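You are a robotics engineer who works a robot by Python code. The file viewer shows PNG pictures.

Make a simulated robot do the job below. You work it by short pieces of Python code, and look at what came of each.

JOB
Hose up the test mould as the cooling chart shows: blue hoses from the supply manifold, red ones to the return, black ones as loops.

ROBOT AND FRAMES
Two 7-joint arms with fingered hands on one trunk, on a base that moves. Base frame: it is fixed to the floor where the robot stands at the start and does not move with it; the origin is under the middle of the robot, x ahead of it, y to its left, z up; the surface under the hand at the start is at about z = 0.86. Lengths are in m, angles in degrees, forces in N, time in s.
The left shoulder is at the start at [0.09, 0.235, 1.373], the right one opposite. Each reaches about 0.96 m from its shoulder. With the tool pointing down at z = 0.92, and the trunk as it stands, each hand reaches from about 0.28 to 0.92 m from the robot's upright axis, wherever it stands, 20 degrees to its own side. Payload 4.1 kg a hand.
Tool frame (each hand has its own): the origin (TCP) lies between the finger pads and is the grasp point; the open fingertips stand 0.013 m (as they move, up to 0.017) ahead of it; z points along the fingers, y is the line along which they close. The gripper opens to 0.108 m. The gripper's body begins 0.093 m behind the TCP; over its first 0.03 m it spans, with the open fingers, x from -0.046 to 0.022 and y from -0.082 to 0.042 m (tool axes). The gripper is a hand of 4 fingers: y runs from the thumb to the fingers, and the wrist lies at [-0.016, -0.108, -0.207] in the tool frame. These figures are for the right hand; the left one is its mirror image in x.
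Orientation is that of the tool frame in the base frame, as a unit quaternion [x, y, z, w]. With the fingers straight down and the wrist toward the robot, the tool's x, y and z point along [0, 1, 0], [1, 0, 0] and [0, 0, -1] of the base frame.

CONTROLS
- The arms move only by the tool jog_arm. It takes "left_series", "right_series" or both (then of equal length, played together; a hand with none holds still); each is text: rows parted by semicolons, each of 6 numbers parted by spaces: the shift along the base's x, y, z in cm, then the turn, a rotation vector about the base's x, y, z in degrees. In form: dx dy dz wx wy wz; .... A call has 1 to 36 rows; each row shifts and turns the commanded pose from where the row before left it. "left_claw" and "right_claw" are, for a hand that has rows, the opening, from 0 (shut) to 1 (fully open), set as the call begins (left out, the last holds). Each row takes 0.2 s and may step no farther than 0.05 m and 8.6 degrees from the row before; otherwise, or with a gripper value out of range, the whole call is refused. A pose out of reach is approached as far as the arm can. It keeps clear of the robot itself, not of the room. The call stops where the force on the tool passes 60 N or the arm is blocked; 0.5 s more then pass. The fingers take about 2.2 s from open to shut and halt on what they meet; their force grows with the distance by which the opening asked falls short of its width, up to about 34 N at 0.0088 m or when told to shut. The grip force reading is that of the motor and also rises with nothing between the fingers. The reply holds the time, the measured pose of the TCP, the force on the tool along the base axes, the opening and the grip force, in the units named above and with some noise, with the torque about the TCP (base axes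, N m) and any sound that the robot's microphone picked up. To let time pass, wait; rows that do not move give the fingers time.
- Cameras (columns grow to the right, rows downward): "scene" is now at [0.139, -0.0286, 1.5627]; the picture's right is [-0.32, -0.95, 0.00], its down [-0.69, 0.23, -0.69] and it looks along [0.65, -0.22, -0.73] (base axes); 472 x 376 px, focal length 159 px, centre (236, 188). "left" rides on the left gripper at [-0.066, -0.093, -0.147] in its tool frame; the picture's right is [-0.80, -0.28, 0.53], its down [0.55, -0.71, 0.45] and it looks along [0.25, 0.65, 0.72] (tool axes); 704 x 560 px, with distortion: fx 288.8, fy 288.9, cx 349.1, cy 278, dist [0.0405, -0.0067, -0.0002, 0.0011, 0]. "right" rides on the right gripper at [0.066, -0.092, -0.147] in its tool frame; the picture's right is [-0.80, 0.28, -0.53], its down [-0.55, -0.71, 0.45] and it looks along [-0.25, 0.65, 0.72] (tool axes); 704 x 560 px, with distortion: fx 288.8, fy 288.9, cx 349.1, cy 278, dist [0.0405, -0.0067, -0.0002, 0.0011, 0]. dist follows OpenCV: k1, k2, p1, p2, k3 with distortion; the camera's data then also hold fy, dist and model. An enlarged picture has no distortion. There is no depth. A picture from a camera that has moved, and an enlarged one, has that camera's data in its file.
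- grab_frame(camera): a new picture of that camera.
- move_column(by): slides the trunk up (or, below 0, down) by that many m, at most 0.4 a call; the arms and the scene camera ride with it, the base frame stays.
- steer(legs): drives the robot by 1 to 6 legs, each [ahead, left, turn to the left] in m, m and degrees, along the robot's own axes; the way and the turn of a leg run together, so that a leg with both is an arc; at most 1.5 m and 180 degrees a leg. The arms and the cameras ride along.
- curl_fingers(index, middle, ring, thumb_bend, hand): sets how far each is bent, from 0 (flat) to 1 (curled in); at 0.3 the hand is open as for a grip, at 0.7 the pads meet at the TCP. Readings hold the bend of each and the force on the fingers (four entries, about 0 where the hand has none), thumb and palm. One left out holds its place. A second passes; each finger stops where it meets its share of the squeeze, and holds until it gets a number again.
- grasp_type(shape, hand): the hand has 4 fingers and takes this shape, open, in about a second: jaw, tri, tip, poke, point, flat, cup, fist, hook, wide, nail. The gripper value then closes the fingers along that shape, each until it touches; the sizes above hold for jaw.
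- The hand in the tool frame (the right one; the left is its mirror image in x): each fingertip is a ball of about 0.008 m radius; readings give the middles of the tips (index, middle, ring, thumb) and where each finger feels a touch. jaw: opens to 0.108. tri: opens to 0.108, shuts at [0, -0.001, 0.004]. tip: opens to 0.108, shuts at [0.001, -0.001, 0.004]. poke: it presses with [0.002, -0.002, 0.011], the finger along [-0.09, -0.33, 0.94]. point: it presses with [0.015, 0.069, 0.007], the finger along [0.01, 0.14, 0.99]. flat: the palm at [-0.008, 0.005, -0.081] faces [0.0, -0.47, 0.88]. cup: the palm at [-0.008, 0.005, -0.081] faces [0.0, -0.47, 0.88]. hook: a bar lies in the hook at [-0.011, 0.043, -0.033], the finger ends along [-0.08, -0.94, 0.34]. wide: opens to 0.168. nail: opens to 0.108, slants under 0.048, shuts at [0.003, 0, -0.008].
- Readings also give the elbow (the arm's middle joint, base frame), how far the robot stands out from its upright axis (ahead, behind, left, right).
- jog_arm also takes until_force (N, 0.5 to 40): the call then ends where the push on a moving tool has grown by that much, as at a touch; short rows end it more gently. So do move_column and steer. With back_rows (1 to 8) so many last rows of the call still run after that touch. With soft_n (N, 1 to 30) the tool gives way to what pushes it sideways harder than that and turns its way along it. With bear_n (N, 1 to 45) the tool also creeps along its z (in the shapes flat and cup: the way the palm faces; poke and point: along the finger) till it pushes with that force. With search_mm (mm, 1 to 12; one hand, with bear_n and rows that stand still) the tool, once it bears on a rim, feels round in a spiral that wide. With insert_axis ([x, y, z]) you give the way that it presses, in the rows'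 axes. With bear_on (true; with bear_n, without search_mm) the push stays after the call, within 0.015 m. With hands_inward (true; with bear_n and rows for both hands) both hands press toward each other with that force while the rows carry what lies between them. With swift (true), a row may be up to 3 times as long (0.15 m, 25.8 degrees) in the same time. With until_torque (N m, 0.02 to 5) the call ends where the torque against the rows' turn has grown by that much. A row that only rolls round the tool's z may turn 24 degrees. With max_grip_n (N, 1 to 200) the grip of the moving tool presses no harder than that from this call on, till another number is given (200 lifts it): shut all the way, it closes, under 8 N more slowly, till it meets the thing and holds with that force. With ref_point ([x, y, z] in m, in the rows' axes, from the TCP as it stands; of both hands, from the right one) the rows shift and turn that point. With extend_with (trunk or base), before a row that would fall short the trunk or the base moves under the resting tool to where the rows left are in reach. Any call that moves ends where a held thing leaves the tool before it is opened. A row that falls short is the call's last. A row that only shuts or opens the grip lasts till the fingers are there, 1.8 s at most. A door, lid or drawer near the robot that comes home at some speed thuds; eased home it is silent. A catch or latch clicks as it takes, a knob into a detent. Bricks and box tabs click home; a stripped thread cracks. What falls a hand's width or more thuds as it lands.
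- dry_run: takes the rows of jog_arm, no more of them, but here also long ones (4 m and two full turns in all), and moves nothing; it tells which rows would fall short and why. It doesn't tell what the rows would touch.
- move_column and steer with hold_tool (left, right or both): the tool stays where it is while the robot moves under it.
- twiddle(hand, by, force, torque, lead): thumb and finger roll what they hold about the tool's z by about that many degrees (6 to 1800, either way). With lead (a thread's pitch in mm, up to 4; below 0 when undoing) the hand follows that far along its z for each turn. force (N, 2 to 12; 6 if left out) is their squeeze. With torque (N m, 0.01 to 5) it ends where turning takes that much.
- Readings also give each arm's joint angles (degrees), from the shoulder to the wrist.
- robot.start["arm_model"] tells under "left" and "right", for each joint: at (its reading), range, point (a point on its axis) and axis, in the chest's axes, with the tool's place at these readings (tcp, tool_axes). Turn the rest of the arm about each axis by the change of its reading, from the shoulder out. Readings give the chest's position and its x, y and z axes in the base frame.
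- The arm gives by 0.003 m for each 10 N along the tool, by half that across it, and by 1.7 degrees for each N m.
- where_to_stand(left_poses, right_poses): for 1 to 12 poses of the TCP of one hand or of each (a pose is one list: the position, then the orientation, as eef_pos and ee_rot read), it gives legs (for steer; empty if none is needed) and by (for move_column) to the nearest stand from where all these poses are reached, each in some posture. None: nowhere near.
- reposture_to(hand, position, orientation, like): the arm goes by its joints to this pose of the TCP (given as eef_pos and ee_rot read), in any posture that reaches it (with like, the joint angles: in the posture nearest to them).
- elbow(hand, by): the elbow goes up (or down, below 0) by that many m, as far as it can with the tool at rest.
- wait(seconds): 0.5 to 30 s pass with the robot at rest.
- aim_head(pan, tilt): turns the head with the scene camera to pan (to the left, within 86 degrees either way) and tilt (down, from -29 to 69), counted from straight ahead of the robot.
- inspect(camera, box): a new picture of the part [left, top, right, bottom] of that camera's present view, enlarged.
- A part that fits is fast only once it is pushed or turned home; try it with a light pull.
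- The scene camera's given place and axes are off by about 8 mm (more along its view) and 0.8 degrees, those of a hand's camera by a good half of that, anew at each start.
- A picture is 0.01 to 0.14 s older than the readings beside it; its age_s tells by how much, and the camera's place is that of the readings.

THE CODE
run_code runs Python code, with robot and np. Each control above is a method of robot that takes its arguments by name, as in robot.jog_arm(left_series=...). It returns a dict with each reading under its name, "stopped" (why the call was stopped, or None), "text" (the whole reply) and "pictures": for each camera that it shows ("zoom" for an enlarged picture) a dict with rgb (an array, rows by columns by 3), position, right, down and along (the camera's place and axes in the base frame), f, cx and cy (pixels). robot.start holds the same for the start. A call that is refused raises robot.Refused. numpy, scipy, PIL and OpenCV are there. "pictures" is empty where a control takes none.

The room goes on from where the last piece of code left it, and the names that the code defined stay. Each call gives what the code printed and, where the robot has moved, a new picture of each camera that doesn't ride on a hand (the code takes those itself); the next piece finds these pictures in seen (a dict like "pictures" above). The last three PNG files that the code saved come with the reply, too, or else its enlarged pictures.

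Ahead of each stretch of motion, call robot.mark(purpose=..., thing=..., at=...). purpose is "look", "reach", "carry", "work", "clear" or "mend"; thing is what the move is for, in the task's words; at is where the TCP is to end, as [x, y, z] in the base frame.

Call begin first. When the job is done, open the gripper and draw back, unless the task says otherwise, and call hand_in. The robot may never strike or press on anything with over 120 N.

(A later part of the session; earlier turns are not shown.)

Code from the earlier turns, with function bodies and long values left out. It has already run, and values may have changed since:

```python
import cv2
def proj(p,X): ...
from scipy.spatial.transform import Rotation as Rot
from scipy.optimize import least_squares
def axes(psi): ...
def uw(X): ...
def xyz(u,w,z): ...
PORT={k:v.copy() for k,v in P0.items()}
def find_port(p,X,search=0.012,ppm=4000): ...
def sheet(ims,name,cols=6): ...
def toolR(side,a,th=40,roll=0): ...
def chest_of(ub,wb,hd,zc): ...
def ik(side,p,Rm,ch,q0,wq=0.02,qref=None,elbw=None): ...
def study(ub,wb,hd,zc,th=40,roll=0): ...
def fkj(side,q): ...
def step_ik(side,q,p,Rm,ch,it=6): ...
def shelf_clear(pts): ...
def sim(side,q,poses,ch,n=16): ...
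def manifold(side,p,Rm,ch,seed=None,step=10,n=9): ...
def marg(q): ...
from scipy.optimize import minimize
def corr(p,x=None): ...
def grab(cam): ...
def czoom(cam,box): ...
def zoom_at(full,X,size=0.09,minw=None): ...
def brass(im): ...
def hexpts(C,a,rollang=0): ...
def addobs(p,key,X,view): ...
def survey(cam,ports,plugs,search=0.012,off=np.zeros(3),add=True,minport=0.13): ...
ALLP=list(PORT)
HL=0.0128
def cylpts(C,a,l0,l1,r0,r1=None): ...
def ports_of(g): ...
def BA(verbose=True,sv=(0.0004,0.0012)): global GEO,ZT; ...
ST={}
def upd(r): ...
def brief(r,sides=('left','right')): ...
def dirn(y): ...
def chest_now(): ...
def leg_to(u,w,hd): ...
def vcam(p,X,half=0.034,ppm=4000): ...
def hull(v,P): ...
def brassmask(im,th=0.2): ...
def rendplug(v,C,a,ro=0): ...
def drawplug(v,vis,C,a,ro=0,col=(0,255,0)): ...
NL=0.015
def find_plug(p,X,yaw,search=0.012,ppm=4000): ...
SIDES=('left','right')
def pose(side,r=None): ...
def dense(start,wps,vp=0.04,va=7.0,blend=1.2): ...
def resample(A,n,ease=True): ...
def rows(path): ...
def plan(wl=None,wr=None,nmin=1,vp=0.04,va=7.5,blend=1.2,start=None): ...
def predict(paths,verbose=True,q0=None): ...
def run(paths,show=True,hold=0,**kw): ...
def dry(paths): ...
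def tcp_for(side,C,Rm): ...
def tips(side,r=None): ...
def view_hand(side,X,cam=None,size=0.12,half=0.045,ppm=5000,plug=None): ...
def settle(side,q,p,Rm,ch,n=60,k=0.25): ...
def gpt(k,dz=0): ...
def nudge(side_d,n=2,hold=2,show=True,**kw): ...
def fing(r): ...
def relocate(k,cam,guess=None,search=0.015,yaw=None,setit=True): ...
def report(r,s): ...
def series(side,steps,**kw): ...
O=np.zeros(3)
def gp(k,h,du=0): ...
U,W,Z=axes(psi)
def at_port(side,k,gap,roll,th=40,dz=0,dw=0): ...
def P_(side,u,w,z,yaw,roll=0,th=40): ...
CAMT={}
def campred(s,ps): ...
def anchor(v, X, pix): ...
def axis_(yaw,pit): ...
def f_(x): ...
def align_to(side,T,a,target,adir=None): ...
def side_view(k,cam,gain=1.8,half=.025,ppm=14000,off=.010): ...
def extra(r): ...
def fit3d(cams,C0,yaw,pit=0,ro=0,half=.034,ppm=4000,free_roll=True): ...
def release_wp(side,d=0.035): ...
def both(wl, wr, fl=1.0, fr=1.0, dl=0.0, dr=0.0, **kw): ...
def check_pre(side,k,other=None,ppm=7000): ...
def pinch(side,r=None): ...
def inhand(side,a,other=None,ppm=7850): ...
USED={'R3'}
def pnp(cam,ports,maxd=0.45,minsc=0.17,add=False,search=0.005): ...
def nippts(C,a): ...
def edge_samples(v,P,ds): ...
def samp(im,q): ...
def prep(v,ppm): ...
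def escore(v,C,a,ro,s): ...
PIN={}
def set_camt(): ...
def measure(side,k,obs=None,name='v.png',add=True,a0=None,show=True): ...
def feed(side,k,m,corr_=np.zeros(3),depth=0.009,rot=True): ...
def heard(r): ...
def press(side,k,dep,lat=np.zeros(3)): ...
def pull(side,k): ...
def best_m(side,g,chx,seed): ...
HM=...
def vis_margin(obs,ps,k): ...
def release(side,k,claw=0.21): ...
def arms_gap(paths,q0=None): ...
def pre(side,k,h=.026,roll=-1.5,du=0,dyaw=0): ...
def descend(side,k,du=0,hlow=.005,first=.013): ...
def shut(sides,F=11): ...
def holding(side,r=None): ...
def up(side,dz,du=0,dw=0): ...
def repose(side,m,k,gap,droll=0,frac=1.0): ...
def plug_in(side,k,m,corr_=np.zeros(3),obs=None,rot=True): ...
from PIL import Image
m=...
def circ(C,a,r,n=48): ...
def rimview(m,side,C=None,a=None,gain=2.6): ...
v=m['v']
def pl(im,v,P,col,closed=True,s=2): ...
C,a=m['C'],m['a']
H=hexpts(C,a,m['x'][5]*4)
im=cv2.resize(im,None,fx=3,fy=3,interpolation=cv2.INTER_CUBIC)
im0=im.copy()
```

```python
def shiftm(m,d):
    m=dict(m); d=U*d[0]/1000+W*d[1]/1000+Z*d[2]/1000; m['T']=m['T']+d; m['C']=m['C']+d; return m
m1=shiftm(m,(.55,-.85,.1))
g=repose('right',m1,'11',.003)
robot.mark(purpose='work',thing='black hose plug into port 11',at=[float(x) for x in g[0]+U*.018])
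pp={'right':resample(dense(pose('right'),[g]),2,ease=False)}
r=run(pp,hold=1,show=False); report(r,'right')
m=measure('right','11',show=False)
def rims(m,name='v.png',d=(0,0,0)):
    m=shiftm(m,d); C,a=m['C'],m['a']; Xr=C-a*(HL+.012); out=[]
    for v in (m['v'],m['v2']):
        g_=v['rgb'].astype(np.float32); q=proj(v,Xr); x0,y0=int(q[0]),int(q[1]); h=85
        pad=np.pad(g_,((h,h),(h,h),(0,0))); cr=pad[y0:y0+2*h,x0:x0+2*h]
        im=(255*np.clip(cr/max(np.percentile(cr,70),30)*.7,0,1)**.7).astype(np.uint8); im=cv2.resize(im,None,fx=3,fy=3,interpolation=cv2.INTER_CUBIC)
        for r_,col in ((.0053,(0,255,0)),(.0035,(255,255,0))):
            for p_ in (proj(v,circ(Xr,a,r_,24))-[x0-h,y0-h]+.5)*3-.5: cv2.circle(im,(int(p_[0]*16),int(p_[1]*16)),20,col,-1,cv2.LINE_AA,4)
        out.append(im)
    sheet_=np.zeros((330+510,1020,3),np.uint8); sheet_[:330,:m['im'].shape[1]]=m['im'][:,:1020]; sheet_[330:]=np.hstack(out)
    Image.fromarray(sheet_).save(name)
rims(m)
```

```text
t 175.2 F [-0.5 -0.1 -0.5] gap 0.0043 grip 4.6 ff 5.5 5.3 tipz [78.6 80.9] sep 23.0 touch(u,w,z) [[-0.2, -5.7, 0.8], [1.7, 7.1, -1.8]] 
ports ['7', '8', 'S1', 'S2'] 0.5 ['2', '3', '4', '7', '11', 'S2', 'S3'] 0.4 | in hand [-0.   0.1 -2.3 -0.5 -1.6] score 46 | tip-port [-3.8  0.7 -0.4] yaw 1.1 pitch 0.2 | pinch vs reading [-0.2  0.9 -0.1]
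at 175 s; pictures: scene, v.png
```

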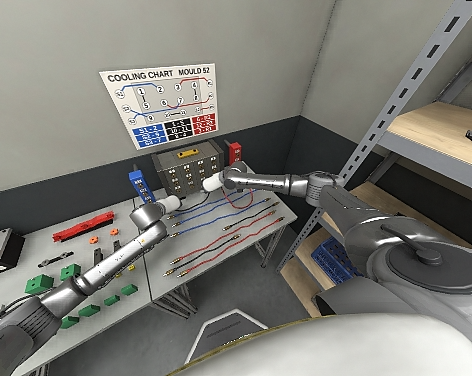

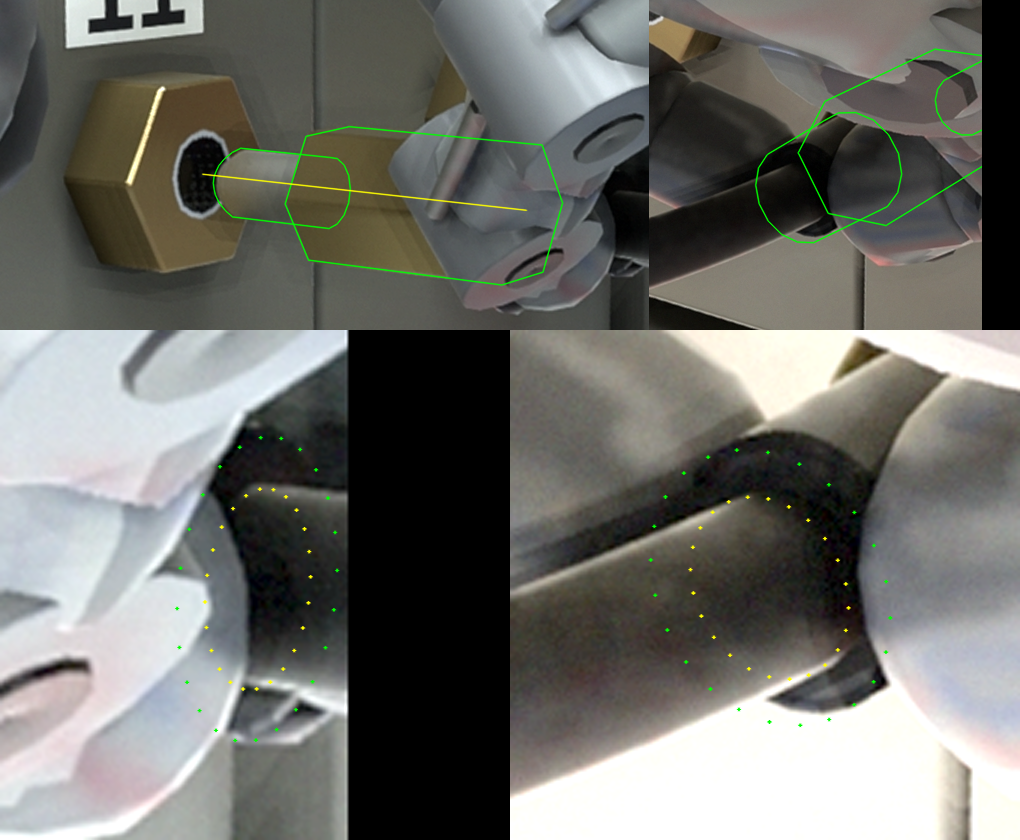

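```python
def feed2(side,k,m,d=(0,0,0),depth=.009,F=3.5):
    m=shiftm(m,d); e=PORT[k]-m['T']; gap=e@U; lat=e-U*gap; p0=pose(side)[0]
    pre_=max(gap-.001,0); n1=max(1,int(np.ceil(pre_/.003)))
    steps=[(lat+U*pre_)/n1]*n1+[U*(gap-pre_+.003)/3]*3+[U*(depth-.003)/3]*3
    r=series(side,steps,until_force=F); report(r,side)
    dep=(pose(side)[0]-p0)@U-gap; print('depth mm %.1f'%(dep*1000),heard(r)); return r,dep
def plug2(side,k,m,d=(0,0,0),obs=None):
    obs=obs or ('left' if side=='right' else 'right')
    r,dep=feed2(side,k,m,d); ims=[side_view(k,obs,half=.025,ppm=7000,off=.015,gain=1.4)['vis']]; ok=False
    if dep>0.0042 and holding(side):
        r=press(side,k,dep)
        if any('snap' in l for l in heard(r)): r=pull(side,k); ok=True
        ims.append(side_view(k,obs,half=.025,ppm=7000,off=.015,gain=1.4)['vis'])
    sheet(ims,'v.png',2); return ok
ok=plug2('right','11',m,(.7,-1.1,.1)); print(ok)
```

```text
t 177.2 F [-0.7 -1.4 -0.5] gap 0.0049 grip 7.0 ff 6.9 7.9 tipz [79.3 83.2] sep 22.0 touch(u,w,z) [[-0.6, -5.1, 0.2], [5.2, 5.7, -2.8]] stopped in row 7 (right hand): the force on the tool changed by as much as was asked; the commanded pose now lies on the row's line, as far along as the tool got
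depth mm 6.6 []
t 179.9 F [-21.   -1.5  -0.5] gap 0.0055 grip 25.3 ff 24.2 34.9 tipz [80.  82.5] sep 21.0 touch(u,w,z) [[2.4, -4.3, 0.1], [6.7, 5.8, -2.8]] 
['heard: snap'] pinch-port [-32.   -1.7   1.9]
t 181.7 F [ 7.4 -1.1 -1. ] gap 0.0025 grip 25.0 ff 19.4 22.1 tipz [79.3 81.3] sep 21.0 touch(u,w,z) [[0.9, -4.2, 0.3], [6.3, 6.5, -1.7]] 
[] moved back 2.1 pinch-port [-34.2  -1.3   2.3]
True
at 182 s; pictures: scene, v.png
```

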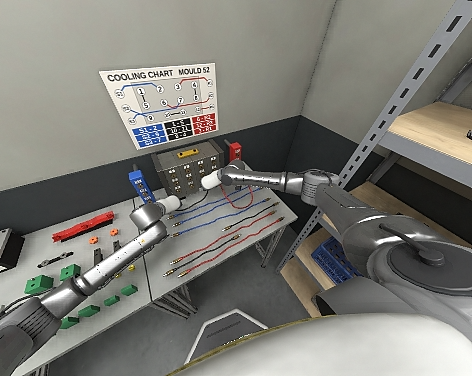

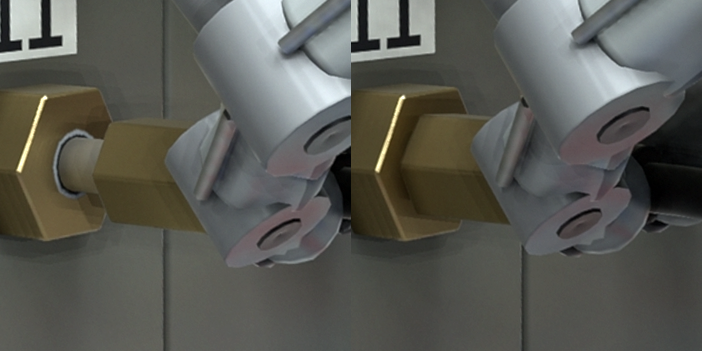

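```python
def rod(A,a,B,b,L,lg=.16,N=20,x0=None,zt=.8635):
    # A,B: rear ends of the ferrules (uwz); a,b: directions in which the plugs point; lg^3=EI/weight
    ds=L/N; A=np.array(A,float);B=np.array(B,float); a=np.array(a,float); b=np.array(b,float)
    if x0 is None:
        t=np.linspace(0,1,N+1)[:,None]; h=L*.5
        x0=(1-t)**3*A+3*(1-t)**2*t*(A-a*h)+3*(1-t)*t**2*(B-b*h)+t**3*B
    def E(x):
        X=np.vstack([A+a*ds,A,x.reshape(-1,3),B,B+b*ds]); G=np.zeros_like(X)
        D=X[2:]-2*X[1:-1]+X[:-2]; wt=np.ones(len(D)); wt[[0,-1]]=2; k=lg**3/ds**3
        e=.5*k*(wt*(D**2).sum(1)).sum(); g=k*D*wt[:,None]; G[2:]+=g; G[1:-1]-=2*g; G[:-2]+=g
        S=X[2:-1]-X[1:-2]; l=np.linalg.norm(S,axis=1); ks=k*60; e+=.5*ks*((l-ds)**2).sum(); g=ks*((l-ds)/l)[:,None]*S; G[2:-1]+=g; G[1:-2]-=g
        e+=ds*X[2:-2,2].sum(); G[2:-2,2]+=ds
        pen=np.minimum(X[:,2]-zt,0); e+=.5*k*(pen**2).sum(); G[:,2]+=k*pen
        return e*1e3,G[2:-2].ravel()*1e3
    s=minimize(E,x0[1:-1].ravel(),jac=True,method='L-BFGS-B',options=dict(maxiter=3000,ftol=1e-12,gtol=1e-6))
    return np.vstack([A,s.x.reshape(-1,3),B])
E1=np.array([1.,0,0])
def prear(k): return uw(PORT[k])-E1*.0376
def loop(k1,k2,L,lg=.16): return rod(prear(k1),E1,prear(k2),E1,L,lg)
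def toB(P): return np.array([xyz(*p) for p in P])
fl=grab('left'); fr=grab('right'); fs=czoom('scene',[150,140,290,250]); ims=[]
RR={lg:loop('12','R3',.47,lg) for lg in (.10,.14,.2)}
pl_=uw(pinch('left')); al=np.array([np.cos(np.radians(12)),np.sin(np.radians(12)),0])
BB={lg:rod(pl_-al*.003,al,prear('11'),E1,.26,lg) for lg in RR}
for f in (fl,fr,fs):
    im=f['rgb'].copy()
    for D in (RR,BB):
        for (lg,P),col in zip(D.items(),((255,255,0),(0,255,0),(0,255,255))):
            Xs=toB(P); Xs=Xs[(Xs-f['position'])@f['along']>.04]
            for q in np.atleast_2d(proj(f,Xs)):
                if np.abs(q).max()<3000: cv2.circle(im,(int(q[0]),int(q[1])),2,col,-1)
    ims.append(im)
for lg,P in RR.items(): print(lg,np.round(P[[3,6,10]],3).tolist())
Image.fromarray(np.hstack(ims[:2])).save('v.png'); Image.fromarray(ims[2]).save('s.png')
```

```text
0.1 [[0.808, -0.15, 0.92], [0.748, -0.157, 0.886], [0.7, -0.228, 0.862]]
0.14 [[0.807, -0.15, 0.924], [0.745, -0.158, 0.892], [0.699, -0.228, 0.863]]
0.2 [[0.805, -0.15, 0.934], [0.737, -0.157, 0.92], [0.685, -0.228, 0.907]]
at 182 s; pictures: v.png, s.png
```

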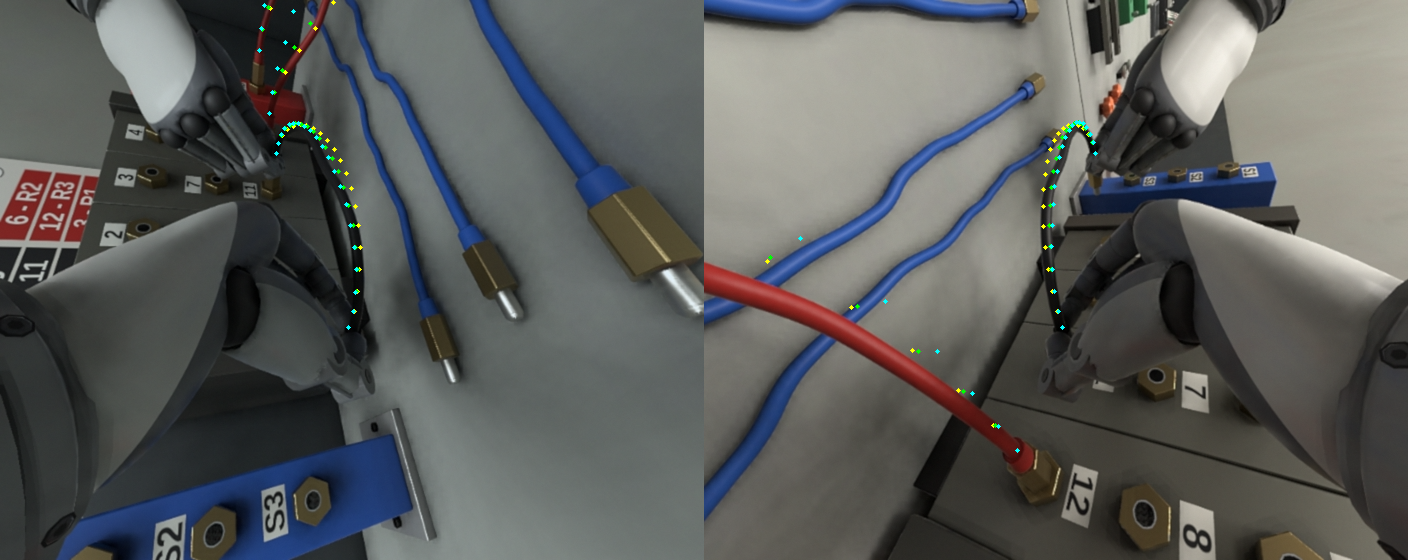

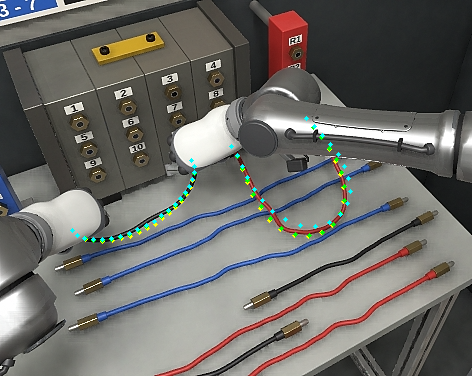

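```python
def hand_sph(side,ps,g=0.0):
    sx=1 if side=='left' else -1
    S=np.array([(-.003,.011+g,-.008,.009),(-.004,.027+g,-.011,.009),(-.007,.043+g*.8,-.027,.011),(-.009,.038+g*.4,-.052,.012),(-.011,.028,-.078,.016),
       (.009,.028,-.046,.014),(.028,.026,-.050,.014),(.012,.027,-.078,.016),(.033,.025,-.08,.016),(.02,.002,-.055,.018),
       (-.003,-.011-g,-.009,.009),(-.002,-.030-g,-.016,.011),(.0,-.036-g*.6,-.04,.017),(.004,-.034,-.07,.026),
       (.012,-.005,-.105,.04),(.014,-.045,-.135,.04),(.015,-.075,-.17,.04),(-.066,-.096,-.155,.024),(.016,-.108,-.207,.05)])
    return ps[0]+(S[:,:3]*[sx,1,1])@ps[1].T,S[:,3]
ims=[]
for f,s in ((fl,'right'),(fr,'left'),(fs,'right')):
    im=f['rgb'].copy()
    for ss in ([s] if f is not fs else SIDES):
        X,rr=hand_sph(ss,pose(ss))
        for x_,r_ in zip(X,rr):
            q=proj(f,x_); D=(x_-f['position'])@f['along']
            if D>.03: cv2.circle(im,(int(q[0]),int(q[1])),int(r_*f['f']/D),(0,255,0),1,cv2.LINE_AA)
    ims.append(im)
a_=cv2.resize(ims[0][0:260,60:380],None,fx=2,fy=2); b_=cv2.resize(ims[1][0:260,340:660],None,fx=2,fy=2)
Image.fromarray(np.hstack([a_,b_])).save('v.png'); Image.fromarray(cv2.resize(ims[2],None,fx=2,fy=2)).save('s.png'); print(HM.squeeze())
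```

```text
[[  0. 285.]
 [235. 200.]
 [280. 215.]
 [330. 245.]
 [365. 305.]
 [378. 385.]
 [340. 405.]
 [220. 360.]
 [100. 490.]
 [ 90. 560.]
 [  0. 560.]]
at 182 s; pictures: v.png, s.png
```

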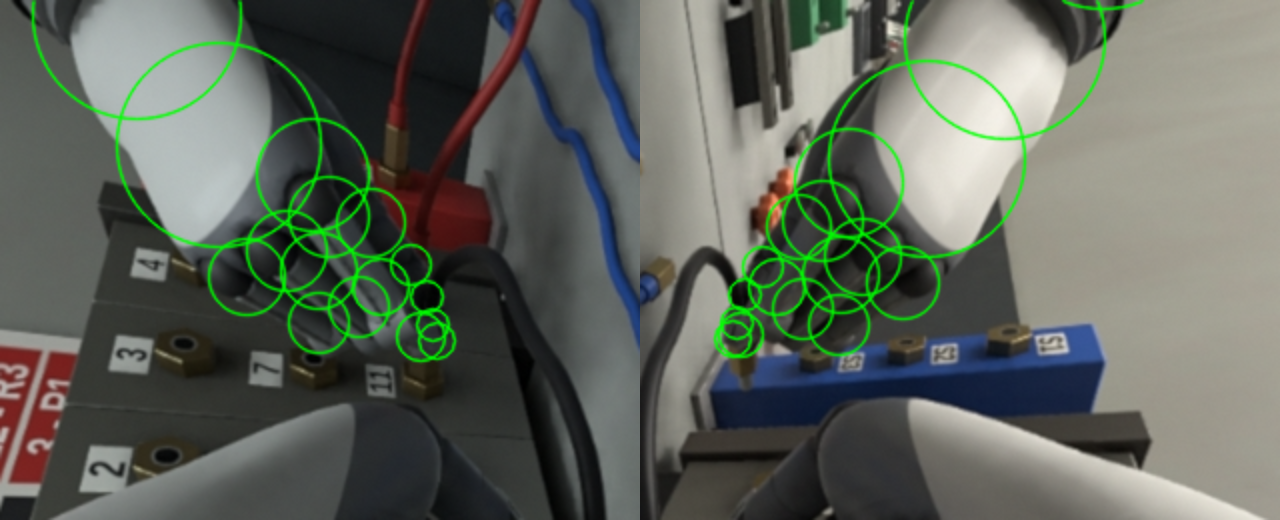

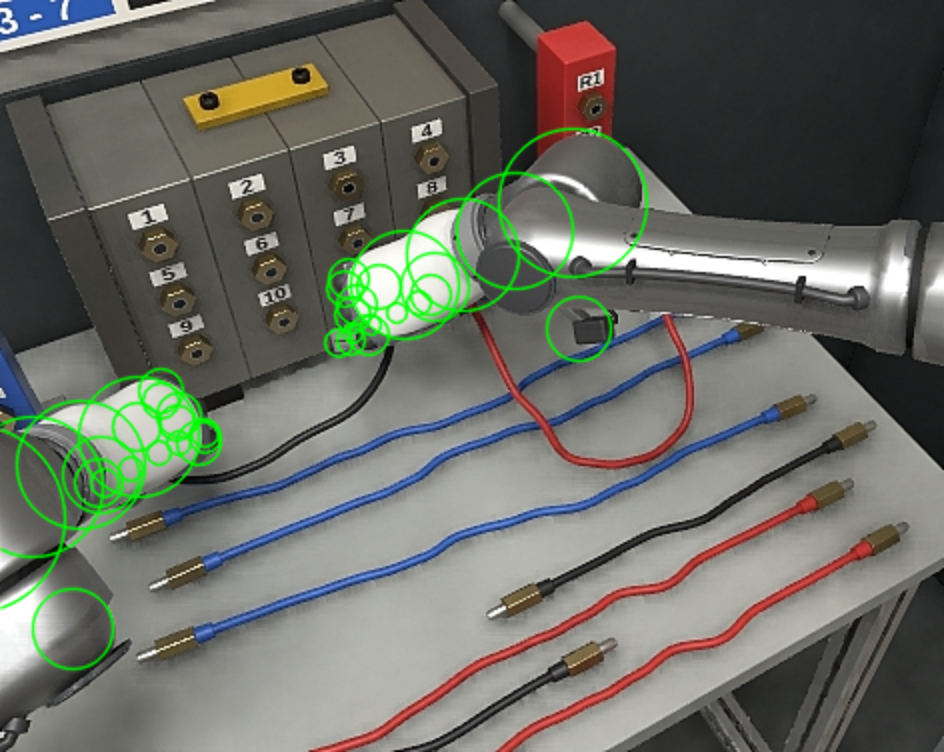

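```python
HS=np.array([(-.003,.011,-.008,.009,1),(-.004,.027,-.011,.009,1),(-.007,.043,-.027,.011,.8),(-.009,.038,-.052,.012,.4),(-.011,.028,-.078,.016,0),
       (.009,.030,-.038,.013,0),(.028,.026,-.043,.013,0),(.012,.027,-.072,.017,0),(.033,.025,-.076,.017,0),(.02,.002,-.055,.018,0),
       (-.003,-.011,-.009,.009,-1),(-.002,-.030,-.016,.011,-1),(.0,-.036,-.04,.017,-.6),(.004,-.034,-.07,.026,0),
       (.012,-.005,-.105,.04,0),(.014,-.045,-.135,.04,0),(.015,-.075,-.17,.045,0),(-.066,-.096,-.155,.024,0),(.016,-.108,-.207,.06,0)])
def hand_sph(side,ps,g=0.0):
    S=HS[:,:3]*[1 if side=='left' else -1,1,1]; S[:,1]+=HS[:,4]*g
    return uw(ps[0]+S@ps[1].T),HS[:,3]
def arm_sph(pts):
    t=np.linspace(0,1,7)[:,None]; return np.vstack([pts[3]*(1-t)+pts[5]*t,pts[1]*(1-t)+pts[3]*t]),np.r_[.065-.015*t[:,0],np.full(7,.07)]
BOX=[((.9125,-.215,.86),(1.1,.11,1.10)),((.9125,.175,.86),(.97,.222,1.10)),((.9125,-.325,.86),(.97,-.278,1.10)),((.52,-.44,.5),(1.3,1.,.86)),((.5,.33,.86),(1.3,1.,.92))]
def box_clear(X,r,boxes=BOX):
    return min((np.linalg.norm(np.maximum(np.maximum(np.array(lo)-X,X-np.array(hi)),0),axis=1)-r).min() for lo,hi in boxes)
def densify(P,ds=.006):
    s=np.r_[0,np.cumsum(np.linalg.norm(np.diff(P,axis=0),axis=1))]; t=np.linspace(0,s[-1],int(s[-1]/ds)+2); return np.stack([np.interp(t,s,P[:,i]) for i in range(3)],1)
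def hose_obst(P,ends=()):
    P=densify(P); r=np.full(len(P),.0035)
    for k in ends:
        Q=uw(PORT[k])-E1*np.linspace(.003,.035,7)[:,None]; P=np.vstack([P,Q]); r=np.r_[r,np.full(7,.0075)]
    return P,r
LG=.14
HOSES={'12-R3':hose_obst(loop('12','R3',.47,LG),('12','R3'))}
def all_hoses(extra_=()):
    L_=list(HOSES.values())+list(extra_); return np.vstack([h[0] for h in L_]),np.concatenate([h[1] for h in L_])
def sph_gap(A,ra,B,rb): return (np.linalg.norm(A[:,None]-B[None],axis=2)-ra[:,None]-rb[None]).min()
def los_gap(c,T,B,rb,skip=.012):
    d=c-T; L=np.linalg.norm(d); d=d/L; t=np.clip((B-T)@d,skip,L); return (np.linalg.norm(B-T-t[:,None]*d,axis=1)-rb).min()
def arm_at(side,ps,q0=None,p0=None,ch=None,n=4):
    q=np.array(ST[side+'_joint angles'] if q0 is None else q0,float); p0=p0 or pose(side); ch=ch or chest_now(); rv=Rot.from_matrix(ps[1]@p0[1].T).as_rotvec()
    for i in range(1,n+1): q,e,pts=step_ik(side,q,p0[0]+(ps[0]-p0[0])*i/n,cv2.Rodrigues(rv*i/n)[0]@p0[1],ch,it=3 if i<n else 6)
    return q,e,pts
def hsteps(a,b): return np.linalg.norm(a[0]-b[0])/.04,np.degrees(Rot.from_matrix(a[1]@b[1].T).magnitude())/7.5
def obs_eval(obs,ps,k,ins,hoses,q0=None,p0=None,ch=None,nxt=None,bear=58,elev=12,g=.009,verbose=False):
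    cam=campred(obs,ps); c=uw(cam['position']); Pk=uw(PORT[k]); mg=[]
    for d in (-.008,.02,.062):
        X=PORT[k]-U*d
        if (X-cam['position'])@cam['along']<.05: mg.append(-300); continue
        c_=proj(cam,X); x=c_[0] if obs=='left' else 704-c_[0]
        mg.append(min(-cv2.pointPolygonTest(HM,(float(x),float(c_[1])),True),c_[0],c_[1],704-c_[0],560-c_[1]))
    mg=min(mg); d=Pk-E1*.012-c; sg=1 if obs=='right' else -1; b=np.degrees(np.arctan2(sg*d[1],d[0])); el=np.degrees(np.arctan2(-d[2],np.hypot(d[0],d[1]))); D=np.linalg.norm(d)
    q,e,pts=arm_at(obs,ps,q0,p0,ch); X,r=hand_sph(obs,ps,g); Xa,ra=arm_sph(pts); XX=np.vstack([X,Xa]); rr=np.r_[r,ra]
    cb=box_clear(XX,rr); chs=sph_gap(XX,rr,*hoses) ; co=sph_gap(XX,rr,*ins); cs=shelf_clear(pts) if obs=='right' else 1
    ls=min(los_gap(c,Pk-E1*dd,*hoses) for dd in (.003,.012,.022,.03)); lr=los_gap(c,Pk-E1*.057,*hoses,skip=.02)
    mv=max(hsteps(ps,p0 or pose(obs)))+(max(hsteps(ps,nxt)) if nxt else 0)
    h=lambda x:max(x,0)
    cost=(h(22-mg)/6)**2+((b-bear)/6)**2+((el-elev)/9)**2+(h(D-.30)/.04)**2+(h(.022-cb)/.003)**2+(h(.012-chs)/.003)**2+(h(.035-co)/.004)**2+(h(.02-cs)/.005)**2+(h(.008-ls)/.002)**2+(h(.006-lr)/.006)**2+(e/.002)**2+(h(15-marg(q))/4)**2+mv*.5
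    if verbose: print('cost %.1f px %.0f bear %.0f elev %.0f D %.2f | box %.3f hose %.3f other %.3f shelf %.3f los %.3f %.3f | err %.3f marg %.0f steps %.1f q'%(cost,mg,b,el,D,cb,chs,co,cs,ls,lr,e,marg(q),mv),np.round(q).astype(int))
    return cost
def ins_sph(side,ps,q0=None,p0=None,ch=None):
    q,e,pts=arm_at(side,ps,q0,p0,ch); X,r=hand_sph(side,ps,.009); Xa,ra=arm_sph(pts); return np.vstack([X,Xa]),np.r_[r,ra]
def find_obs(obs,k,ins,hoses,starts,fix_th=False,**kw):
    def ps(x): return P_(obs,x[0]/100,x[1]/100,x[2]/100,x[3]*3,x[4]*3,40 if fix_th else x[5]*3)
    res=[]
    for s in starts:
        x=np.array([s[0]*100,s[1]*100,s[2]*100,s[3]/3,s[4]/3,(s[5] if len(s)>5 else 40)/3])
        o=minimize(lambda x:obs_eval(obs,ps(x),k,ins,hoses,**kw),x,method='Nelder-Mead',options=dict(initial_simplex=np.vstack([x,x+np.eye(6)*3]),maxfev=450,xatol=.1,fatol=.03))
        x=o.x; print(np.round(x*[.01,.01,.01,3,3,3],3)); obs_eval(obs,ps(x),k,ins,hoses,verbose=True,**kw); res.append((o.fun,ps(x)))
    return min(res,key=lambda t:t[0])[1]
import time; t0=time.time()
gL=at_port('left','10',.008,0)
H5=rod(prear('10')-E1*.023,E1,prear('11'),E1,.26,LG); print(np.round(H5[::2],3).tolist())
hz=all_hoses([hose_obst(H5[3:],('11',))])
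ins=ins_sph('left',gL); print(np.round(arm_at('left',gL)[0]),arm_at('left',gL)[1])
print('left hand vs hose 11 %.3f'%sph_gap(*hand_sph('left',at_port('left','10',-.015,0),.009),*hose_obst(H5[8:],('11',))))
oR=find_obs('right','10',ins,hz,[(.86,-.17,.99,0,0),(.84,-.2,.98,-20,0),(.86,-.12,1.04,10,-10)],elev=16); print(time.time()-t0)
```

```text
[[0.852, -0.016, 0.94], [0.826, -0.014, 0.939], [0.8, -0.015, 0.937], [0.776, -0.023, 0.934], [0.759, -0.042, 0.932], [0.758, -0.068, 0.93], [0.774, -0.088, 0.932], [0.798, -0.095, 0.934], [0.824, -0.094, 0.937], [0.849, -0.089, 0.939], [0.875, -0.085, 0.94]]
[ 44.  23. -64.  85.  18. -41. -13.] 5.0846596841444865e-06
left hand vs hose 11 0.008
[  0.879  -0.142   0.984   7.743 -19.438  40.501]
cost 1.7 px 21 bear 60 elev 13 D 0.30 | box 0.022 hose 0.020 other 0.035 shelf 0.020 los 0.012 0.020 | err 0.000 marg 41 steps 3.0 q [  49   38  -43   63  123  -52 -117]
[  0.874  -0.21    0.983 -16.947  14.257  73.624]
cost 5.2 px 46 bear 51 elev 7 D 0.32 | box 0.022 hose 0.012 other 0.072 shelf 0.019 los 0.009 0.015 | err 0.000 marg 56 steps 4.9 q [ 28  36 -44  88  11 -20 -55]
[  0.875  -0.11    1.038  16.418 -25.865  50.696]
cost 2.2 px 82 bear 59 elev 18 D 0.29 | box 0.022 hose 0.066 other 0.035 shelf 0.020 los 0.018 0.026 | err 0.000 marg 34 steps 4.3 q [  47   37  -36   66  130  -56 -124]
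19.32254695892334
at 182 s; pictures: none, as the robot has not moved
```

```python
def check(paths,hoses=None,g={'left':.0,'right':.0},q0=None,ch=None,skip=0,p0=None):
    ch=ch or chest_now(); n=len(next(iter(paths.values()))); Q={s:np.array((q0 or {}).get(s,ST[s+'_joint angles']),float) for s in SIDES}; hoses=hoses or all_hoses()
    R={}; 
    def put(k,v,i):
        if k not in R or v<R[k][0]: R[k]=(round(float(v),3),i)
    for i in range(n):
        B={}
        for s in SIDES:
            ps=paths[s][i] if s in paths else ((p0 or {}).get(s) or pose(s))
            Q[s],e,pts=step_ik(s,Q[s],*ps,ch); X,r=hand_sph(s,ps,g[s]); Xa,ra=arm_sph(pts); B[s]=(np.vstack([X,Xa]),np.r_[r,ra])
            if s in paths:
                put(s[0]+' box',box_clear(*B[s],BOX[:3]+BOX[4:]),i); put(s[0]+' tab',box_clear(B[s][0][[2,3,12,13,17]],B[s][1][[2,3,12,13,17]],BOX[3:4]),i); put(s[0]+' -err',-e,i); put(s[0]+' marg',marg(Q[s]),i)
                if i>=skip: put(s[0]+' hose',sph_gap(*B[s],*hoses),i)
                if s=='right': put('shelf',shelf_clear(pts),i)
        put('arms',sph_gap(*B['left'],*B['right']),i)
    print(n-1,'rows',R); print({s:np.round(Q[s]).astype(int).tolist() for s in paths}); return Q
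oR=P_('right',.877,-.142,.986,7,-18,41); obs_eval('right',oR,'10',ins,hz,verbose=True)
wr=[release_wp('right',.035),oR]
wl=[P_('left',.84,.05,.935,5,0),gL]
pp=both(wl,wr,fl=.8,fr=.7,dl=.2,vp=.025,va=6); check(pp,all_hoses([hose_obst(H5[10:],('11',))]),g={'left':0,'right':.009},skip=2)
```

```text
cost 3.9 px 21 bear 59 elev 14 D 0.30 | box 0.024 hose 0.022 other 0.033 shelf 0.013 los 0.013 0.021 | err 0.000 marg 43 steps 2.8 q [  49   39  -44   67  121  -49 -115]
8 rows {'l box': (0.044, 0), 'l tab': (0.058, 0), 'l -err': (-0.0, 8), 'l marg': (45.836, 8), 'r box': (0.023, 0), 'r tab': (0.079, 0), 'r -err': (-0.0, 8), 'r marg': (42.785, 8), 'shelf': (-0.005, 4), 'arms': (0.033, 8), 'l hose': (0.019, 8), 'r hose': (0.016, 2)}
{'left': [44, 23, -64, 85, 18, -41, -13], 'right': [49, 39, -44, 67, 121, -49, -115]}
at 182 s; pictures: none, as the robot has not moved
```

```python
oR=P_('right',.880,-.140,.988,6,-17,41); obs_eval('right',oR,'10',ins,hz,verbose=True)
wr=[up('right',.03,du=-.003),oR]
pp=both(wl,wr,fl=.8,fr=.7,dl=.2,vp=.025,va=6); check(pp,all_hoses([hose_obst(H5[10:],('11',))]),g={'left':0,'right':.009},skip=2); predict(pp)
```

```text
cost 5.3 px 24 bear 59 elev 15 D 0.30 | box 0.021 hose 0.024 other 0.032 shelf 0.011 los 0.015 0.022 | err 0.000 marg 45 steps 2.6 q [  49   39  -45   68  119  -47 -112]
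8 rows {'l box': (0.044, 0), 'l tab': (0.058, 0), 'l -err': (-0.0, 8), 'l marg': (45.836, 8), 'r box': (0.021, 7), 'r tab': (0.079, 0), 'r -err': (-0.0, 8), 'r marg': (45.343, 8), 'shelf': (0.003, 4), 'arms': (0.032, 8), 'l hose': (0.019, 8), 'r hose': (0.013, 2)}
{'left': [44, 23, -64, 85, 18, -41, -13], 'right': [49, 39, -44, 68, 119, -47, -112]}
 pred left 8 rows q [ 44  23 -64  85  18 -41 -13] elb [0.58 0.39 1.12] err 0.000 margin 46 shelf 9.000 elbz 1.09
 pred right 8 rows q [  49   39  -44   68  119  -47 -112] elb [ 0.45 -0.34  1.19] err 0.000 margin 45 shelf 0.003 elbz 1.19
at 182 s; pictures: none, as the robot has not moved
```

```python
robot.mark(purpose='clear',thing='black hose plug in port 11',at=[float(x) for x in oR[0]])
F=np.array(ST.get('right_mean force',ST['right_force']))@U
r=series('right',[U*max(F,0)*.0004,O,O],right_claw=.21); report(r,'right'); USED.add('11')
wr=[up('right',.03,du=-.005),oR]
pp=both(wl,wr,fl=.8,fr=.7,dl=.2,vp=.02,va=6)
robot.mark(purpose='carry',thing='black hose plug to port 10',at=[float(x) for x in gL[0]])
r=run(pp,hold=2); report(r,'left')
if holding('left'): m=measure('left','10',show=False); rims(m)
```

```text
t 182.8 F [ 0.8 -0.4 -0.1] gap 0.024 grip 0.1 ff 0.0 0.0 tipz [81.7 84.4] sep 40.6 touch(u,w,z) [None, None] 
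t 185.2 stopped None ["left joints allow a turn about the tool's z of: [220.0, -50.0]", "right joints allow a turn about the tool's z of: [100.0, -360.0]"]
  left uwz [ 0.861  -0.016   0.9362] F [ 0.   0.6 -0.7] gap 0.0045 grip 4.8 q [ 44  23 -63  86  17 -41 -13] elb [0.573 0.394 1.117]
  right uwz [ 0.8851 -0.1372  0.9833] F [-0.2  0.6 -0.2] gap 0.0234 grip 0.1 q [  47   39  -42   70  116  -48 -111] elb [ 0.436 -0.344  1.188]
t 185.2 F [ 0.3  0.2 -0.2] gap 0.0045 grip 4.8 ff 4.5 4.8 tipz [80.1 81.9] sep 21.5 touch(u,w,z) [[1.3, 5.2, -1.4], [2.1, -5.7, -2.7]] 
ports ['5', '6', '9', 'R1'] 0.5 ['1', '4', '5', '6', '9', '10'] 0.3 | in hand [ 1.7  0.6 -2.8  5.2 -3.7] score 50 | tip-port [-9.8 -6.8 -4.7] yaw -5.5 pitch -3.4 | pinch vs reading [-2.4 -1.5 -0.8]
at 185 s; pictures: scene, v.png
```

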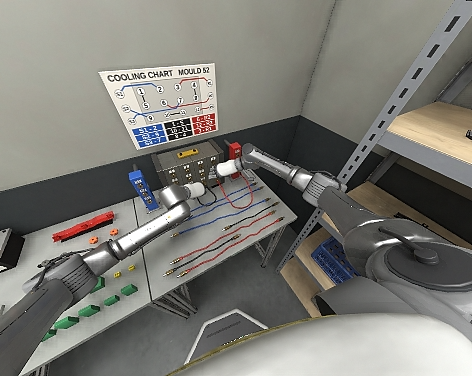

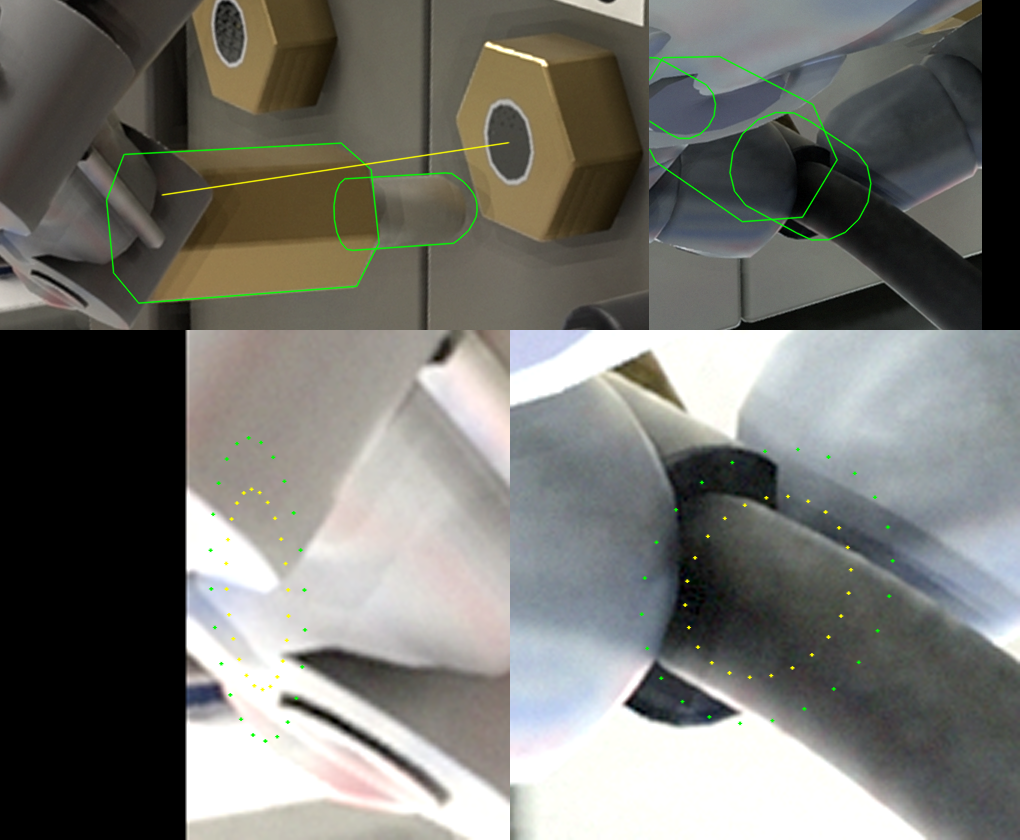

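```python
LAT={'left':-.45,'right':-.9}
def refit(side,k,m,off,slat=.45,name='v.png',offo=None):
    # off: where the rim really is in the own-camera panel, less where it was drawn (panel pixels); offo: the same, sideways only, in the watcher's panel
    v,v2=m['v'],m['v2']; Xr0=m['C']-m['a']*(HL+.012); tgt=proj(v2,Xr0)+np.array(off)/3.; tgo=None if offo is None else proj(v,Xr0)[0]+offo/3.
    own=m['own']; Rm=np.stack([own['right'],own['down'],own['along']],1)@CAMT[side][1].T; t=np.radians(40); a_=Rm@np.array([np.cos(t)*(1 if side=='left' else -1),0,np.sin(t)]); yv=Rm[:,1]; nv=np.cross(a_,yv); nv*=np.sign(nv@(-Rm[:,2])); Pn=m['Pn']
    def ps(x):
        a=a_+yv*np.radians(x[3])+nv*np.radians(x[4]); a/=np.linalg.norm(a)
        return Pn+(a_*x[0]+yv*x[1]+nv*x[2])/1000+a*.0225,a,x[5]*4
    def cost(x,s):
        C,a,ro=ps(x); Xr=C-a*(HL+.012); e=(proj(v2,Xr)-tgt)/9.
        c_=-escore(v,C,a,ro,s)+.5*((e[0]/.15)**2+(e[1]/.4)**2+((x[1]-LAT[side])/slat)**2*3+(x[3]/6)**2+(x[4]/10)**2)
        if tgo is not None: c_+=.5*((proj(v,Xr)[0]-tgo)/9/.15)**2
        return c_
    def nm(x,s,st,n): return minimize(cost,x,args=(s,),method='Nelder-Mead',options=dict(initial_simplex=np.vstack([x,x+np.diag(st)]),xatol=.03,fatol=.01,maxfev=n))
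    # geometric start: rim on its ray at the usual sideways place, tip on the watcher's ray
    tq=proj(v,m['T'])
    def rs(y):
        C,a,_=ps(np.r_[y,0]); e=(proj(v2,C-a*(HL+.012))-tgt)/9.
        return np.r_[e[0]/.15,e[1]/.4,(y[1]-LAT[side])/slat,(proj(v,C+a*(HL+NL))-tq)/9/.1,(proj(v,C)-proj(v,m['C']))[1]/9/.2]
    x=np.r_[least_squares(rs,m['x'][:5]).x,m['x'][5]]; x_=x.copy()
    b=nm(nm(x,.3,[.5,.3,.3,1,.6,1],500).x,.3,[.3,.2,.2,.6,.4,1],400)
    for nm_,xx in (('geom',x_),('fit',b.x)):
        C,a,ro=ps(xx); T=C+a*(HL+NL); d=uw(T-PORT[k])*1000; au=uw(a)
        print(nm_,'in hand',np.round(xx[:5],1),'score %.0f'%escore(v,C,a,ro,.3),'| tip-port',np.round(d,1),'yaw %.1f pitch %.1f'%(np.degrees(np.arctan2(au[1],au[0])),np.degrees(np.arcsin(au[2]))))
    m2=dict(m); m2.update(T=T,a=a,C=C,d=d,x=b.x)
    vis=np.clip(v['rgb']*1.4,0,255).astype(np.uint8)
    for P in (hexpts(C,a,ro),nippts(C,a)): cv2.polylines(vis,[hull(v,P)],True,(0,255,0),1,cv2.LINE_AA,4)
    cv2.line(vis,*[tuple(int(z*16) for z in proj(v,PORT[k]-U*d)) for d in (0,.045)],(255,255,0),1,cv2.LINE_AA,4)
    m2['im']=np.hstack([vis[160:490],m['im'][:,vis.shape[1]:]]); rims(m2,name); return m2
m2=refit('left','10',m,(-62,-3))
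```

```text
geom in hand [ 3.3 -0.5 -3.5  0.9 -4.7] score 38 | tip-port [-6.7 -2.1 -6.3] yaw -1.2 pitch -4.4
fit in hand [ 2.4 -0.9 -3.3  0.6 -5. ] score 52 | tip-port [-7.6 -1.5 -6.4] yaw -1.0 pitch -4.7
at 185 s; pictures: v.png
```

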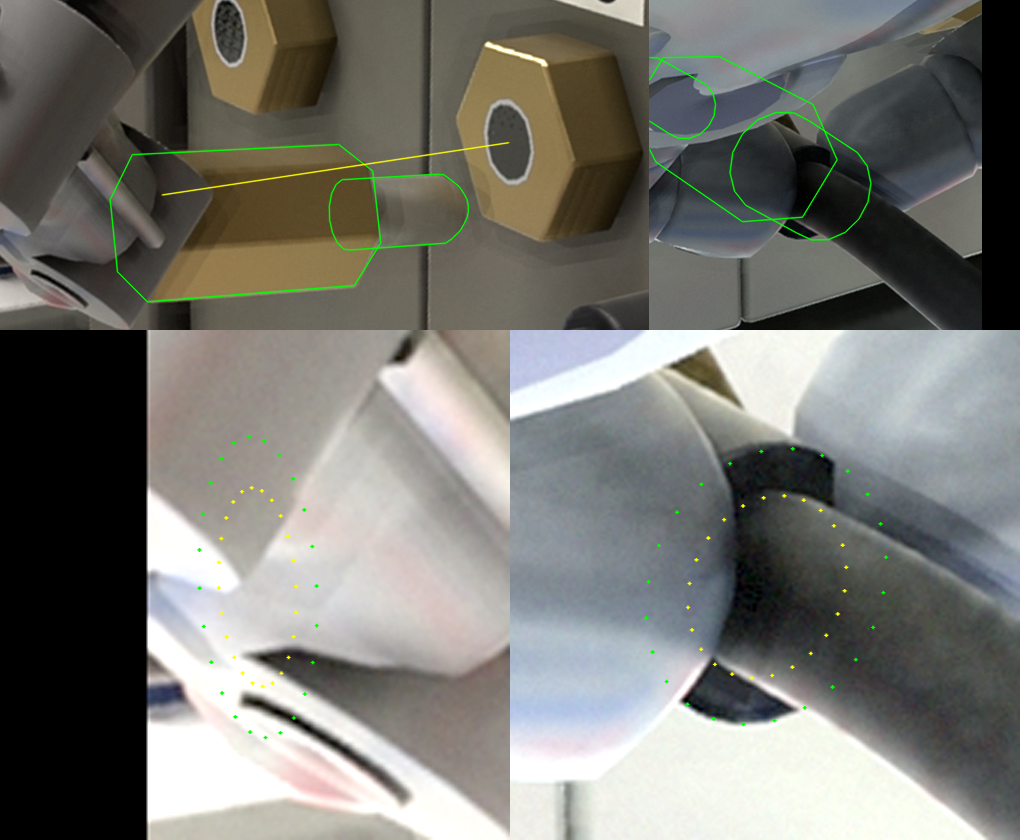

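```python
def yawscan(m,yaws=(-9,-7,-5,-3,-1,1,3)):
    v=m['v']; au=uw(m['a']); pit=np.degrees(np.arcsin(au[2])); out=[]
    for yw in yaws:
        def ps(x): 
            a=axis_(yw,pit+x[2]); F=m['C']+m['a']*HL+(v['right']*x[0]+v['down']*x[1])/1000
            return F-a*HL,a,m['x'][5]*4+x[3]*4
        f=lambda x:-escore(v,*ps(x),.3)
        o=minimize(f,np.zeros(4),method='Nelder-Mead',options=dict(initial_simplex=np.vstack([np.zeros(4),np.diag([.3,.3,.8,1])]),xatol=.02,fatol=.01,maxfev=250)); out.append((yw,round(-o.fun,1)))
    print(out)
yawscan(m)
v=m['v']; im=np.clip(v['rgb'].astype(np.float32)*1.6,0,255).astype(np.uint8); im=cv2.resize(im,None,fx=3,fy=3,interpolation=cv2.INTER_CUBIC); im0=im.copy()
C,a=m['C'],m['a']; H=hexpts(C,a,m['x'][5]*4); pl(im,v,H[6:],(255,0,0),s=3)
for i in range(6): pl(im,v,H[[i,i+6]],(255,0,0),False,s=3)
q=(proj(v,nippts(C,a))+.5)*3-.5; cv2.polylines(im,[cv2.convexHull((q*16).astype(np.int32))],True,(0,255,0),1,cv2.LINE_AA,4)
Image.fromarray(np.vstack([im0[850:1400,500:1750],im[850:1400,500:1750]])).save('v.png')
```

```text
[(-9, np.float64(53.3)), (-7, np.float64(53.8)), (-5, np.float64(54.0)), (-3, np.float64(54.1)), (-1, np.float64(55.7)), (1, np.float64(55.9)), (3, np.float64(53.8))]
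at 185 s; pictures: v.png
```

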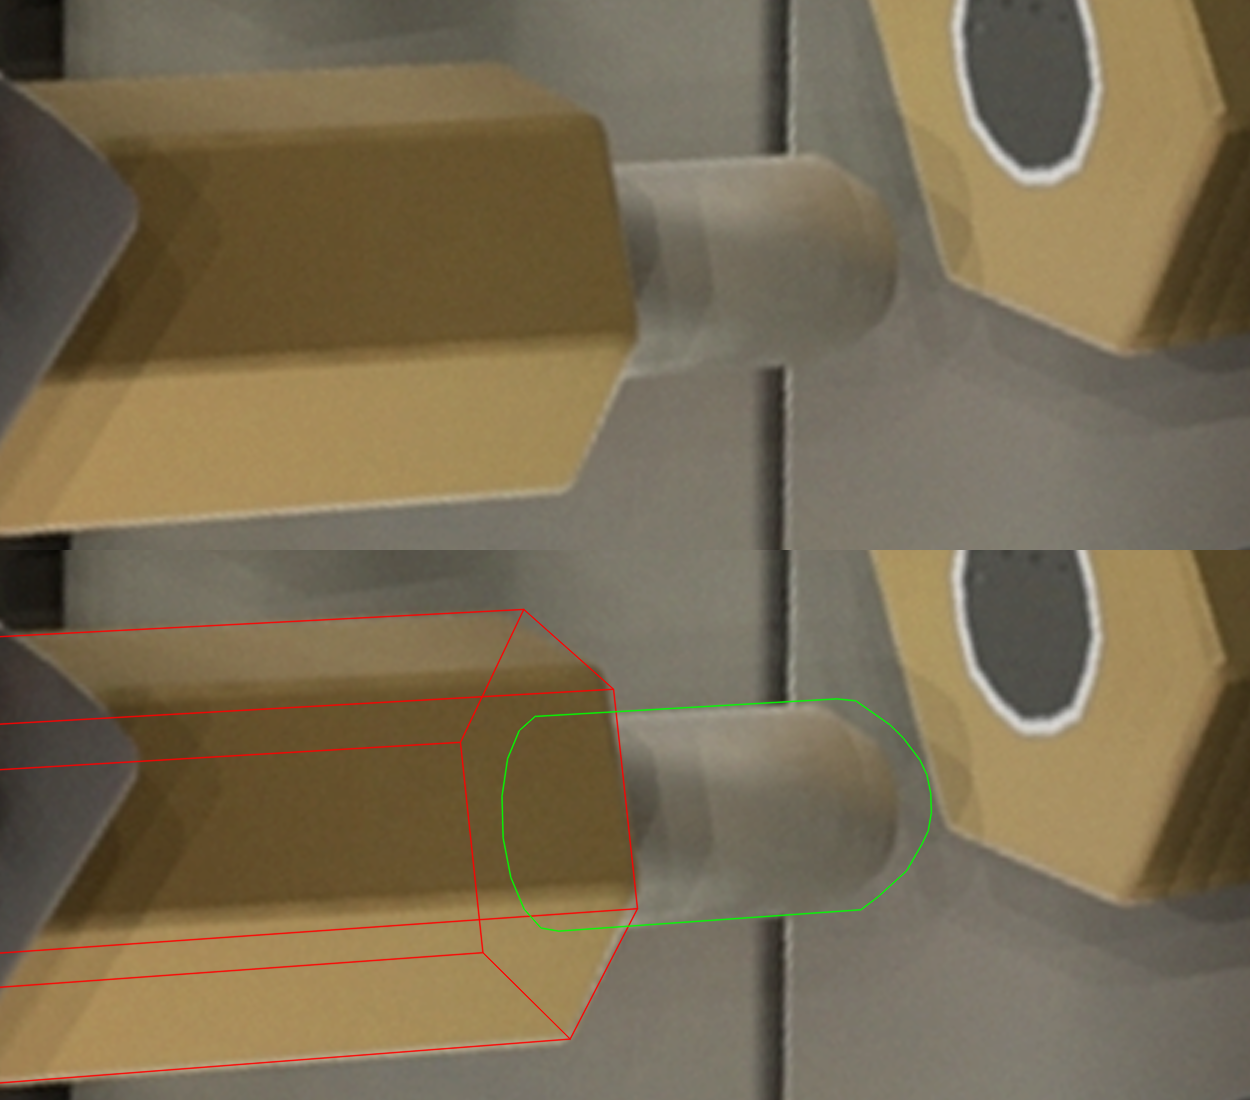

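```python
HELD={}
def keep(side,m):
    own=m['own']; Mo=np.stack([own['right'],own['down'],own['along']],1); HELD[side]=dict(rim=Mo.T@(m['C']-m['a']*(HL+.012)-own['position']),a=Mo.T@m['a'],ro=m['x'][5],x=m['x'].copy())
def views(side,k,obs=None,add=True):
    obs=obs or ('left' if side=='right' else 'right')
    fo,xo,po,eo=pnp(side,ALLP,add=add); fb,xb,pb,eb=pnp(obs,ALLP,add=add)
    own=corr(fo,xo); Mo=np.stack([own['right'],own['down'],own['along']],1); Pn=own['position']+Mo@PIN[side]
    H=HELD[side]; a=Mo@H['a']; C=own['position']+Mo@H['rim']+a*(HL+.012); ppm=9000
    z_=corr(zoom_at(fb,C+a*.003,size=.12),xb); v=vcam(z_,C+a*.003,.036,ppm); prep(v,ppm)
    z2=corr(zoom_at(fo,Pn,size=.08),xo); v2=vcam(z2,Pn,.0185,ppm); vis2=np.clip(v2['rgb']*1.6,0,255).astype(np.uint8)
    print('ports',po,round(eo,1),pb,round(eb,1),'| pinch vs reading',np.round(uw(Pn-pinch(side))*1000,1))
    m=dict(C=C,a=a,T=C+a*(HL+NL),Pn=Pn,v=v,v2=v2,own=own,x=H['x'].copy(),im=np.hstack([np.zeros((330,v['rgb'].shape[1],3),np.uint8),vis2[:330]]))
    # slide the model in the watcher's picture till it fits, as a start
    ro=H['ro']*4; best=max(((escore(v,C+(v['right']*i+v['down']*j)/1000,a,ro,.3),i,j) for i in np.arange(-2,2.1,.5) for j in np.arange(-2,2.1,.5)))
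    m['T']=m['T']+(v['right']*best[1]+v['down']*best[2])/1000; print('slide',best[1:])
    return m
def measure2(side,k,off=(0,0),offo=None):
    m=views(side,k); return refit(side,k,m,off,offo=offo),m
def lineup(side,k,m,d=(0,0,0),gap=.003,thing='hose plug'):
    m1=shiftm(m,d); g=repose(side,m1,k,gap); n=max(2,int(np.ceil(np.linalg.norm(g[0]-pose(side)[0])/.005)),int(np.ceil(hsteps(g,pose(side))[1]*2.5)))
    robot.mark(purpose='work',thing=thing+' into port '+k,at=[float(x) for x in g[0]+U*(gap+.015)])
    r=run({side:resample(dense(pose(side),[g]),n,ease=False)},hold=1,show=False); report(r,side); return r
keep('left',m2)
r=lineup('left','10',m2,thing='black hose plug')
m,m0=measure2('left','10'); yawscan(m,(-4,-2,0,2,4))
```

```text
t 186.0 F [ 0.2 -0.3 -0.2] gap 0.0045 grip 5.4 ff 4.3 4.7 tipz [82.2 84. ] sep 21.5 touch(u,w,z) [[0.5, 6.6, -1.3], [1.5, -5.8, -1.9]] 
ports ['5', '6', '9', 'R1'] 1.0 ['1', '4', '5', '6', '9', '10'] 0.9 | pinch vs reading [-1.9 -0.9 -1.5]
slide (np.float64(0.0), np.float64(0.0))
geom in hand [ 3.  -0.6 -3.5 -0.7 -5.2] score 46 | tip-port [-3.5  0.9 -1.3] yaw 1.3 pitch -0.6
fit in hand [ 2.5 -0.7 -3.4  0.  -5. ] score 49 | tip-port [-3.9  0.4 -1.2] yaw 0.5 pitch -0.4
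[(-4, np.float64(47.2)), (-2, np.float64(48.6)), (0, np.float64(48.6)), (2, np.float64(47.4)), (4, np.float64(45.0))]
at 186 s; pictures: scene, v.png
```

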